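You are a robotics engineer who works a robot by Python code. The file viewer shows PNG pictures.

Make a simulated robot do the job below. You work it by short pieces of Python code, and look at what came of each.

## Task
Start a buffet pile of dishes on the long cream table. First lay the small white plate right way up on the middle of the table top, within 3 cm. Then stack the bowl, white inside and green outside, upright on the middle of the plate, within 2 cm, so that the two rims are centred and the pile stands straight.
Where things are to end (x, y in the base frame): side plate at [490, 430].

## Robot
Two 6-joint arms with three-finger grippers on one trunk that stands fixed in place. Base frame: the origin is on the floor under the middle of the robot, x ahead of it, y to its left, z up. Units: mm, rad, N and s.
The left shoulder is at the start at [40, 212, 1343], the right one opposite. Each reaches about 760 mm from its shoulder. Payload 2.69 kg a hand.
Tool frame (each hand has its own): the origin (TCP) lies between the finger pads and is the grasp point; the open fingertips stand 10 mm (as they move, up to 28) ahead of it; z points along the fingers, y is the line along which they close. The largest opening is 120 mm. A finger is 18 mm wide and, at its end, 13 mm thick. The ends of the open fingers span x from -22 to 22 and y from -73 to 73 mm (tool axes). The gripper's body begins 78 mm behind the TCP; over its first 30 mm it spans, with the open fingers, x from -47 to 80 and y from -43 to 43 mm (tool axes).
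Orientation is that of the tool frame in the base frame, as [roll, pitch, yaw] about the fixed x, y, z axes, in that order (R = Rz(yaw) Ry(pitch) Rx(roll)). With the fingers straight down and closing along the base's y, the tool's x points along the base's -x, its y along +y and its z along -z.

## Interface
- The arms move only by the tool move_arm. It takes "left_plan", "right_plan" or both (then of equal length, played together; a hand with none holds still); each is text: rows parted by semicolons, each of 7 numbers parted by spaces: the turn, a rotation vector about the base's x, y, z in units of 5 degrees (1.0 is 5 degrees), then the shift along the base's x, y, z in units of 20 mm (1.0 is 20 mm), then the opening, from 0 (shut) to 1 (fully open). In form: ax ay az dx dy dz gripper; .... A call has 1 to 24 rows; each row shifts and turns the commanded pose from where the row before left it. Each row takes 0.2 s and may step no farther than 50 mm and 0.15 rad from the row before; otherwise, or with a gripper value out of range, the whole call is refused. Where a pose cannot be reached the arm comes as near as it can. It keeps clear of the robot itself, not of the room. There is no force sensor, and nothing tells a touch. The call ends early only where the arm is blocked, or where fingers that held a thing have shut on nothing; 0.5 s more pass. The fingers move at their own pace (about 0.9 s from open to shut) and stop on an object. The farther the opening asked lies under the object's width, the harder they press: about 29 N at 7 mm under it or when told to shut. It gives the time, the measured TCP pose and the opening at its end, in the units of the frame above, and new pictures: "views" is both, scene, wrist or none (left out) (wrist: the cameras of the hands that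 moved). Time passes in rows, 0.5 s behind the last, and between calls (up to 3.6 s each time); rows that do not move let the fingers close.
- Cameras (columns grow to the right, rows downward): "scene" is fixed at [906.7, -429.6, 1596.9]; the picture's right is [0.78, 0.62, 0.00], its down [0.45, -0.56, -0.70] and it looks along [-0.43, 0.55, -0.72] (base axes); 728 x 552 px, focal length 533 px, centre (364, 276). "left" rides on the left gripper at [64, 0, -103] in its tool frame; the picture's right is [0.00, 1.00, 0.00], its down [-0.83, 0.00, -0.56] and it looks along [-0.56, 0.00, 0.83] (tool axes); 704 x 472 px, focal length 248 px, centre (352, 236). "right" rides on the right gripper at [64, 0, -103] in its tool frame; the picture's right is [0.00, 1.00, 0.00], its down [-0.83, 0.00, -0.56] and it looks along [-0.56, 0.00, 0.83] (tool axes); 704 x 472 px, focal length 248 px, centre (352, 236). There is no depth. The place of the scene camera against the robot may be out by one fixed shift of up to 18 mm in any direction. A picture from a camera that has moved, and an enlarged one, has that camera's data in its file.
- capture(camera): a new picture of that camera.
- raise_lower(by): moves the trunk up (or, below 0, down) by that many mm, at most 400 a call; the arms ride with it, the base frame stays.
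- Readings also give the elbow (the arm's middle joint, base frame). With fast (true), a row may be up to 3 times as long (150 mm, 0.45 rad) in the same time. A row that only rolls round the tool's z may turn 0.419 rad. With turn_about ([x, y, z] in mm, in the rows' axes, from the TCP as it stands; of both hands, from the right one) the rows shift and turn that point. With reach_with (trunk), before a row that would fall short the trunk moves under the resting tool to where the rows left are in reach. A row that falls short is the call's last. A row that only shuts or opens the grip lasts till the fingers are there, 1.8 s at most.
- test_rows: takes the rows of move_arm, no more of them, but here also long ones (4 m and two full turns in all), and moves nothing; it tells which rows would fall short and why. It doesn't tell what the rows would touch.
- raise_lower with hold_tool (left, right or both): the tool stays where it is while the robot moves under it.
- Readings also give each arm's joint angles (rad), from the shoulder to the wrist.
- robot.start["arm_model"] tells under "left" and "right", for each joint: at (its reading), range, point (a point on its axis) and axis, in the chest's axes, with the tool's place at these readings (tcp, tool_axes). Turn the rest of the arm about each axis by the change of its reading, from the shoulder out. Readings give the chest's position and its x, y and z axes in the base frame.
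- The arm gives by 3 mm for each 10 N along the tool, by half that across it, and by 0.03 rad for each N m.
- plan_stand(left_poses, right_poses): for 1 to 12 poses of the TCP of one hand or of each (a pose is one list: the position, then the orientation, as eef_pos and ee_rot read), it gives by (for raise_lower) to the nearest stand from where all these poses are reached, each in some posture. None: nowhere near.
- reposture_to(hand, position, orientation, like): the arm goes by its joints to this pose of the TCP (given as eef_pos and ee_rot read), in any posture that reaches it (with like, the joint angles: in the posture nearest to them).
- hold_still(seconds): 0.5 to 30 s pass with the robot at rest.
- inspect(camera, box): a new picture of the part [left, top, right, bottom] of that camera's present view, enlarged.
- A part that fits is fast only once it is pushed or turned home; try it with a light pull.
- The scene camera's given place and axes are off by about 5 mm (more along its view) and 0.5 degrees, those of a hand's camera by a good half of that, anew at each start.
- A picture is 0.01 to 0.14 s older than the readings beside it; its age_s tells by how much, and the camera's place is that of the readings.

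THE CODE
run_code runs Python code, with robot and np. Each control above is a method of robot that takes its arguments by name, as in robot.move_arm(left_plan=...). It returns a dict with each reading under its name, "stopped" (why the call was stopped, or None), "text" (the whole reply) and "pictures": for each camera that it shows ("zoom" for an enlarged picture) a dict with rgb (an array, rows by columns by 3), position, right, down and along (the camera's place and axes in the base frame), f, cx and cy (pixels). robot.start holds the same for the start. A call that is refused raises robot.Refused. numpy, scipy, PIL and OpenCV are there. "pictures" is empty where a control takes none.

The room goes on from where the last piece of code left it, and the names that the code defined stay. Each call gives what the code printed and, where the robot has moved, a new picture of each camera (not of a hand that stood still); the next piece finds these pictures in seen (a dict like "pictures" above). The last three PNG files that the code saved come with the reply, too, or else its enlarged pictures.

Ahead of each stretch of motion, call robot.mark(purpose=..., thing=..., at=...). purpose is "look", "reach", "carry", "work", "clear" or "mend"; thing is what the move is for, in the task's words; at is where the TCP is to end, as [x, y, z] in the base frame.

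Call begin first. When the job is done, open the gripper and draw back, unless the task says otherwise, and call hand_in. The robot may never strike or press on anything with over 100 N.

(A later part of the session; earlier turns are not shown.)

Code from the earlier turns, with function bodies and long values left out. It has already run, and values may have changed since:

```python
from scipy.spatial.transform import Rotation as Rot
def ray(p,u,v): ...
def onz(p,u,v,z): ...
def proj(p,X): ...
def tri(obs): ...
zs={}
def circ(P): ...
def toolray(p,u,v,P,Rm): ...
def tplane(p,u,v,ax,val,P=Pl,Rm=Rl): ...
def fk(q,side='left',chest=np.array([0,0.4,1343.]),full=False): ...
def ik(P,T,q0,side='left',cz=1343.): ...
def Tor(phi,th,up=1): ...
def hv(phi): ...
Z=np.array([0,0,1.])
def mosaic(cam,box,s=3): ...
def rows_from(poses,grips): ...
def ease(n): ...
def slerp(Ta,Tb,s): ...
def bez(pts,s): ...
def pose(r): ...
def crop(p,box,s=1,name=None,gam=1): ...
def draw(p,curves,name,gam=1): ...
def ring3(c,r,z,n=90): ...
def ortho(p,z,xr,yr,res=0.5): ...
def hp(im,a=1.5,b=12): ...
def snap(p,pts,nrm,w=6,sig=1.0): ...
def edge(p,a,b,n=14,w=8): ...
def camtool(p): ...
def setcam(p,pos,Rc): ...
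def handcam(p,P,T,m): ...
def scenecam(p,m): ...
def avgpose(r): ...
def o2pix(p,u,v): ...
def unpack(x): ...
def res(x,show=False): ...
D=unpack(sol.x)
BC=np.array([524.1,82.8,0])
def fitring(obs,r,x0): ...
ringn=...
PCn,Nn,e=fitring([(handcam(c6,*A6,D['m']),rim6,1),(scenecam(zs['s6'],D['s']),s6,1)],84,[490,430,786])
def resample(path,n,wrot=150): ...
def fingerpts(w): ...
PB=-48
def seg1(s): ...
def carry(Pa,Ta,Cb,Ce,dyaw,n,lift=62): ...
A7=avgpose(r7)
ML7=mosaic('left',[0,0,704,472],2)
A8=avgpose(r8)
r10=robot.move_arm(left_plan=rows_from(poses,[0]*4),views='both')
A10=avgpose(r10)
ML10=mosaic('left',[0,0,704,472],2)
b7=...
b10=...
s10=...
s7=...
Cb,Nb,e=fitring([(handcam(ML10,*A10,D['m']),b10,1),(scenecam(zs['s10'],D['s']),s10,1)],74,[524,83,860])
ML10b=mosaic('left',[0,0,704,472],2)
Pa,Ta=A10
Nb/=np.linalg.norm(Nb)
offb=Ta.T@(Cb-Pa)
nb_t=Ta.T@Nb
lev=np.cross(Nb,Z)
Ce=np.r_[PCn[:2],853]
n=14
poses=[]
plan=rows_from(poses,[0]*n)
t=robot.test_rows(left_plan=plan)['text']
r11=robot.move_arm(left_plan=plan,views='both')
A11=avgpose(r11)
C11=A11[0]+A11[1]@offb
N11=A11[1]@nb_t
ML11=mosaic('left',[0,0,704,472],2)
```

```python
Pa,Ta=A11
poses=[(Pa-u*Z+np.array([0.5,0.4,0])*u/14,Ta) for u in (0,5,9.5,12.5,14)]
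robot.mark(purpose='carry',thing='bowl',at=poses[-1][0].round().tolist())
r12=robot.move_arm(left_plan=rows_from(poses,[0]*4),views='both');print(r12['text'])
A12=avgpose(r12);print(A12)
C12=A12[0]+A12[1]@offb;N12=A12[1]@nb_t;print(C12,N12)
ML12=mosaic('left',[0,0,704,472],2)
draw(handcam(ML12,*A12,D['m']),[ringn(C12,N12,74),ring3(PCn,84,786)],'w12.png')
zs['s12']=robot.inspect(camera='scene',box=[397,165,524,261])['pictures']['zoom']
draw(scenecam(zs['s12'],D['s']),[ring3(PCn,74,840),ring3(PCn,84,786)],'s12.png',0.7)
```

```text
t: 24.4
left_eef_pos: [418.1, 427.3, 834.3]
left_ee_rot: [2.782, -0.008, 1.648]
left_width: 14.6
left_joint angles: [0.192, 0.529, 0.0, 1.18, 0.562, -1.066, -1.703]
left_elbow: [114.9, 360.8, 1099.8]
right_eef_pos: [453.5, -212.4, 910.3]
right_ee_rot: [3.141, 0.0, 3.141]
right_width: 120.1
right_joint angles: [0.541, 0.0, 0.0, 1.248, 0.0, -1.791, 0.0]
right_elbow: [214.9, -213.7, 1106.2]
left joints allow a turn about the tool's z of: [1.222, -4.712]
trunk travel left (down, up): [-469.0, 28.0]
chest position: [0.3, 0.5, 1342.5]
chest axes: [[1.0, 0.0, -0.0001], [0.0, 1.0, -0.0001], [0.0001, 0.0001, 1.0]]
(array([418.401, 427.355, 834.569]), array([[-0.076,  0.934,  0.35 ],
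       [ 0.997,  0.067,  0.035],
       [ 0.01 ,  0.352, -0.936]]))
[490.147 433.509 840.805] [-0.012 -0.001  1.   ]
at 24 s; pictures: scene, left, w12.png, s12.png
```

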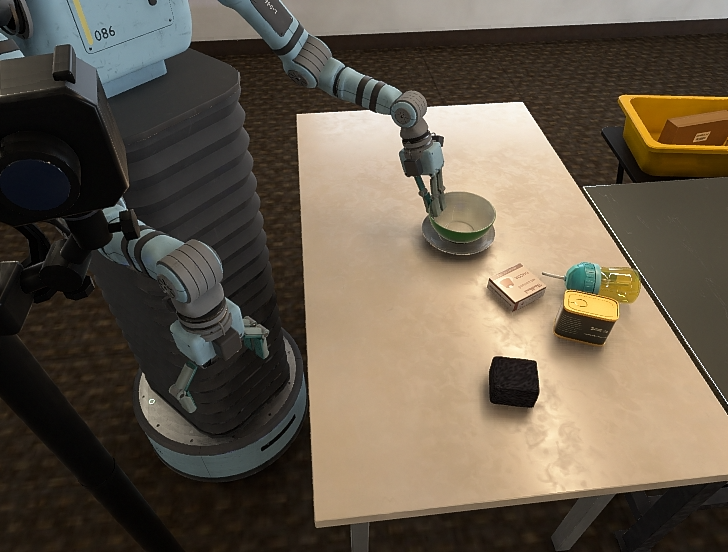

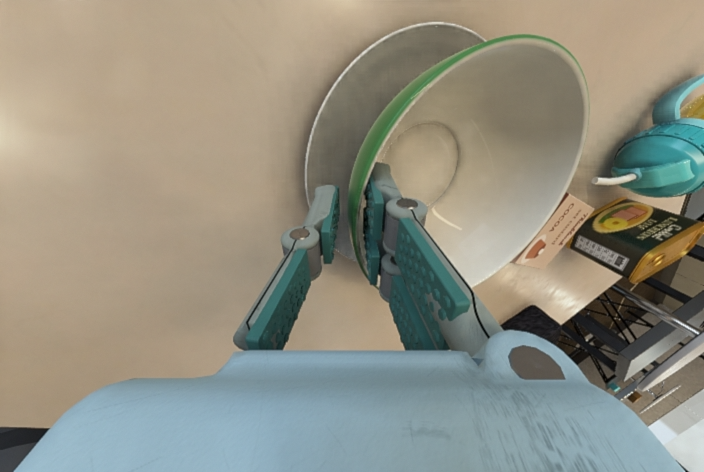

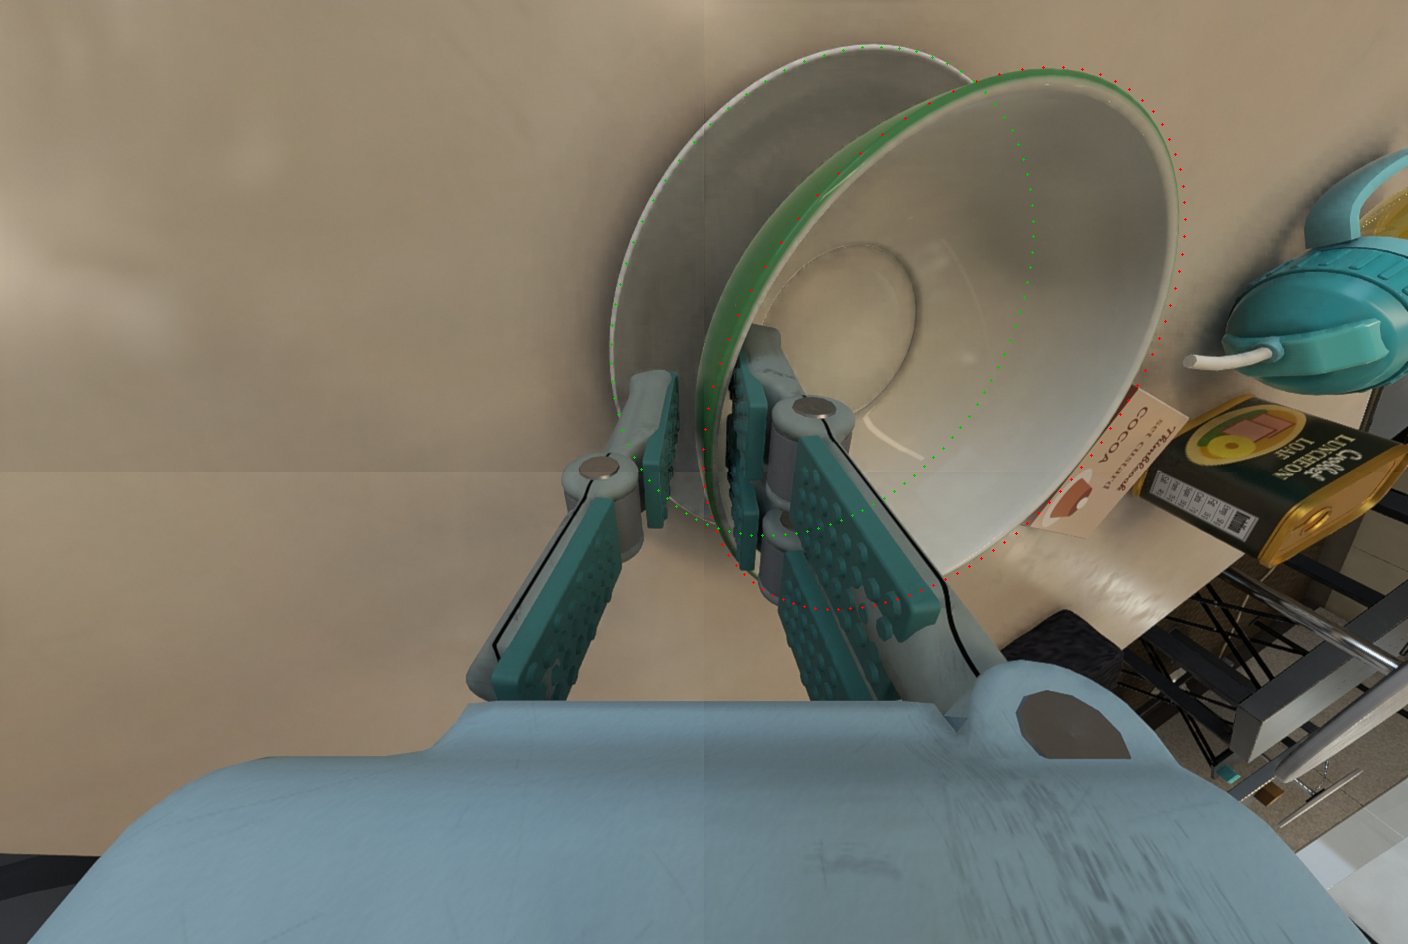

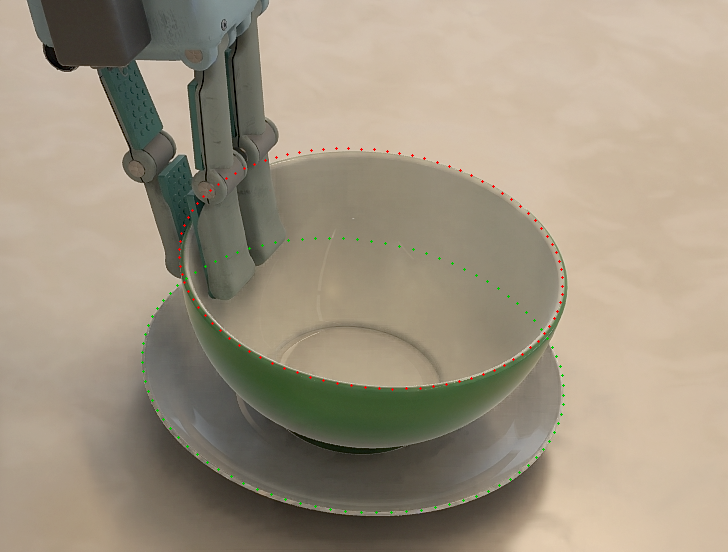

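```python
Pa,Ta=A12;zt=Ta[:,2]
Pend=Pa-120*zt+np.array([-25,-10,0])
poses=[(Pa,Ta)]*3+[(bez([Pa,Pa-55*zt,Pa-90*zt,Pend],s),Ta) for s in ease(8)[1:]]
grips=[0.2,0.32]+[0.32,0.32,0.32,0.32,0.5,0.7,0.9,1.0]
plan=rows_from(poses,grips)
t=robot.test_rows(left_plan=plan)['text'];print(t)
assert 'every row is in reach' in t
robot.mark(purpose='clear',thing='bowl',at=Pend.round().tolist())
r13=robot.move_arm(left_plan=plan,views='both');print(r13['text'])
A13=avgpose(r13)
ML13=mosaic('left',[0,0,704,472],2)
draw(handcam(ML13,*A13,D['m']),[ring3(PCn,74,840),ring3(PCn,84,786)],'w13.png')
zs['s13']=robot.inspect(camera='scene',box=[397,170,524,266])['pictures']['zoom']
draw(scenecam(zs['s13'],D['s']),[ring3(PCn,74,840),ring3(PCn,84,786)],'s13.png',0.7)
```

```text
every row is in reach
t: 27.2
left_eef_pos: [351.6, 412.4, 945.8]
left_ee_rot: [2.784, -0.012, 1.648]
left_width: 119.6
left_joint angles: [-0.164, 0.909, 0.0, 1.899, 0.759, -1.279, -1.22]
left_elbow: [38.7, 442.7, 1161.9]
right_eef_pos: [453.3, -212.5, 910.3]
right_ee_rot: [3.141, 0.0, 3.141]
right_width: 120.1
right_joint angles: [0.541, 0.0, 0.0, 1.248, 0.0, -1.791, 0.0]
right_elbow: [214.9, -213.7, 1106.2]
left joints allow a turn about the tool's z of: [1.745, -4.189]
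trunk travel left (down, up): [-469.0, 28.0]
chest position: [0.2, 0.5, 1342.5]
chest axes: [[1.0, 0.0, 0.0], [0.0, 1.0, -0.0001], [0.0, 0.0001, 1.0]]
at 27 s; pictures: scene, left, w13.png, s13.png
```

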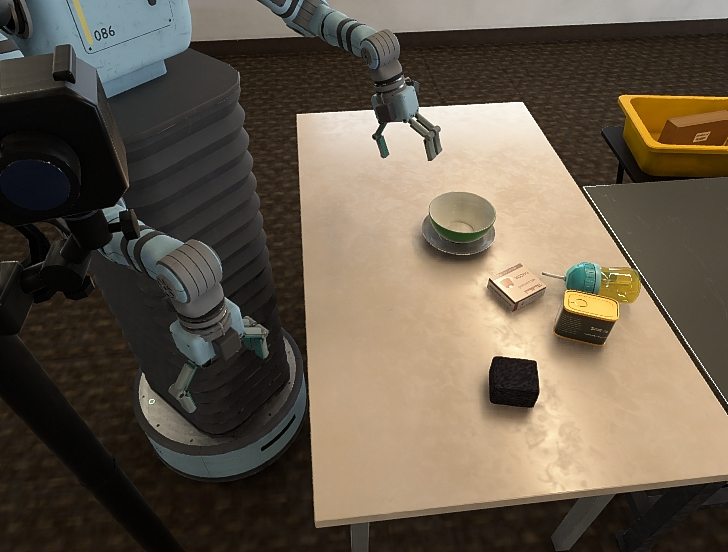

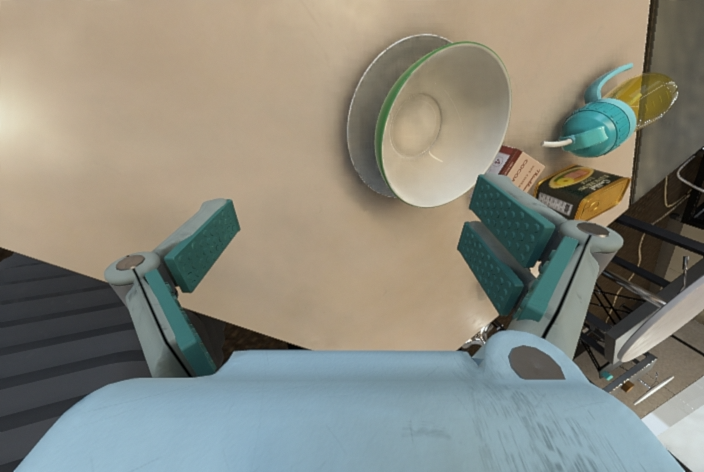

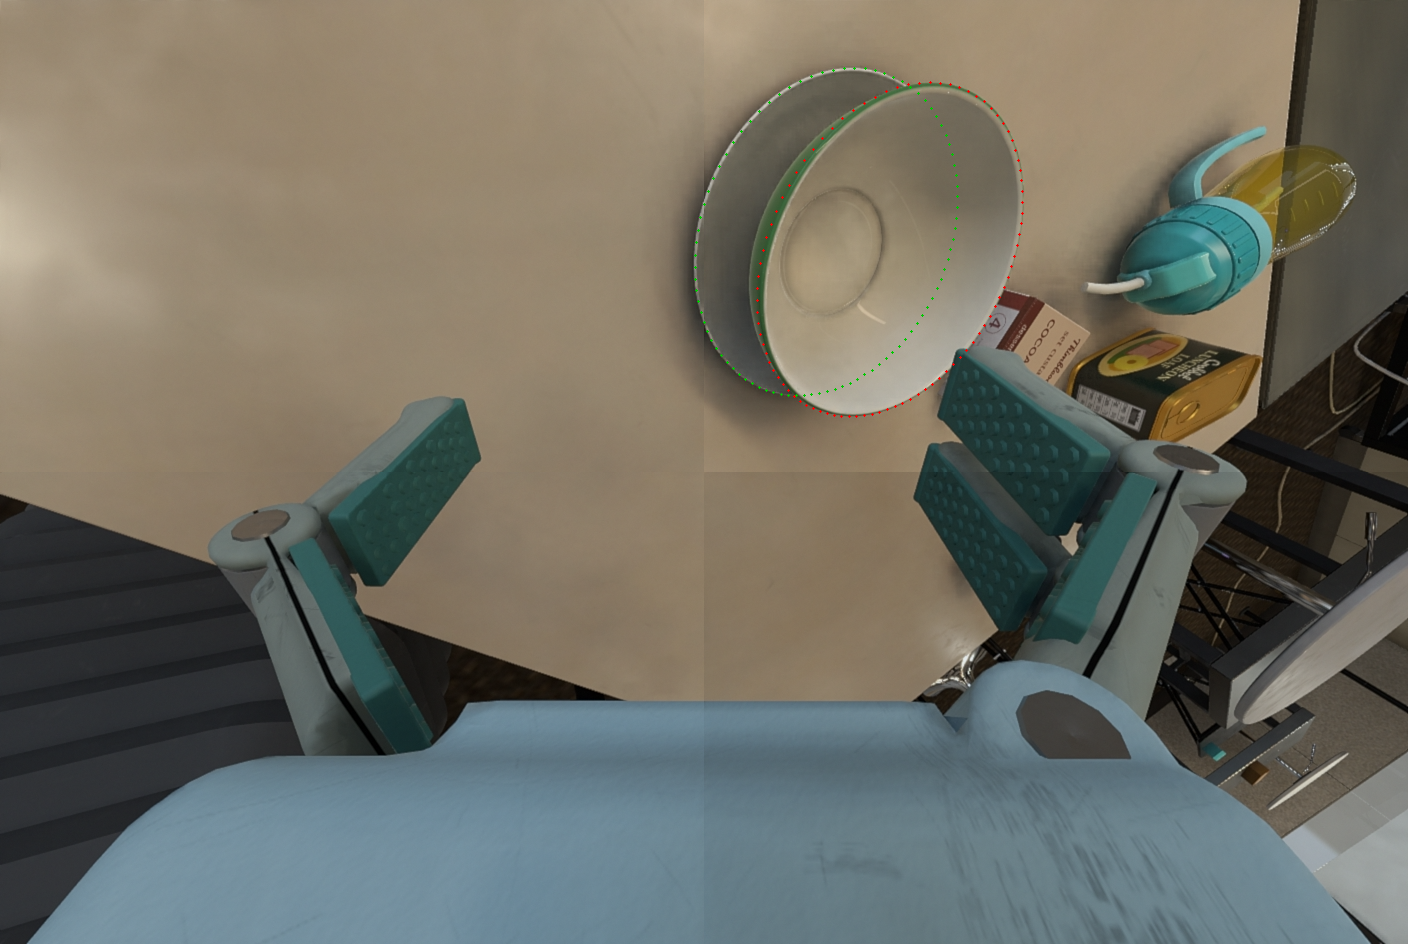

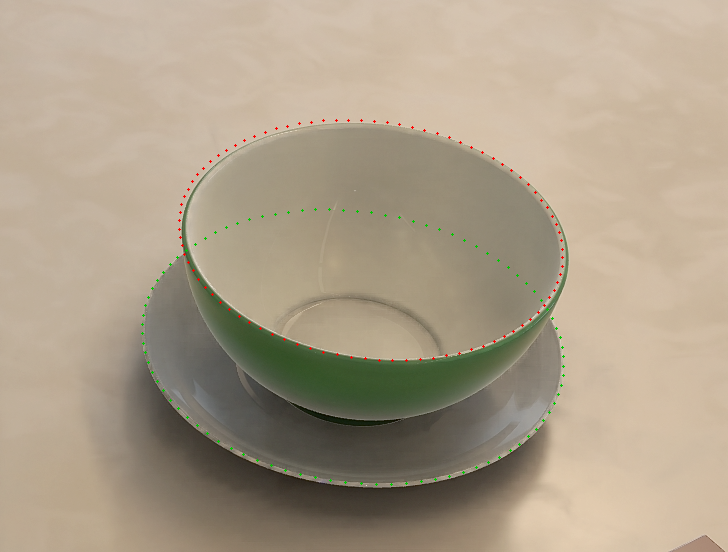

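```python
hb=[(900,88),(940,83),(985,100),(1012,140),(1022,200),(1013,265),(990,320),(930,385),(890,408),(850,415),(810,403),(775,370),(758,320)]
hp_=[(900,81),(855,68),(800,79),(750,116),(715,175),(696,245),(700,315),(725,368),(775,394)]
sb=[(182,228),(198,182),(245,145),(310,125),(375,123),(440,135),(505,167),(550,210),(569,255),(555,305),(500,345),(420,363),(340,357),(260,329),(205,285)]
sp=[(175,262),(150,298),(143,335),(160,392),(215,445),(290,477),(370,487),(450,478),(520,446),(557,398),(560,340)]
hc,scn=handcam(ML13,*A13,D['m']),scenecam(zs['s13'],D['s'])
B=fitring([(hc,hb,1),(scn,sb,1)],74,[490,433,840]);Pq=fitring([(hc,hp_,1),(scn,sp,1)],84,[490,433,786])
print('bowl',B,'tilt deg',np.degrees(np.arccos(B[1][2])));print('plate',Pq,'tilt deg',np.degrees(np.arccos(Pq[1][2])))
print('plate to target',np.linalg.norm(Pq[0][:2]-[490,430]),'bowl to plate',np.linalg.norm(B[0][:2]-Pq[0][:2]))
```

```text
bowl (array([491.793, 433.139, 839.102]), array([-0.,  0.,  1.]), np.float64(0.5322632912551132)) tilt deg 0.009837498142006419
plate (array([489.775, 432.529, 784.636]), array([-0.004, -0.009,  1.   ]), np.float64(0.8122950752524889)) tilt deg 0.5611401003761204
plate to target 2.538631305964389 bowl to plate 2.1081650309266124
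at 27 s; pictures: none, as the robot has not moved
```

Request:
hand_in()

```text
Handed in.
```

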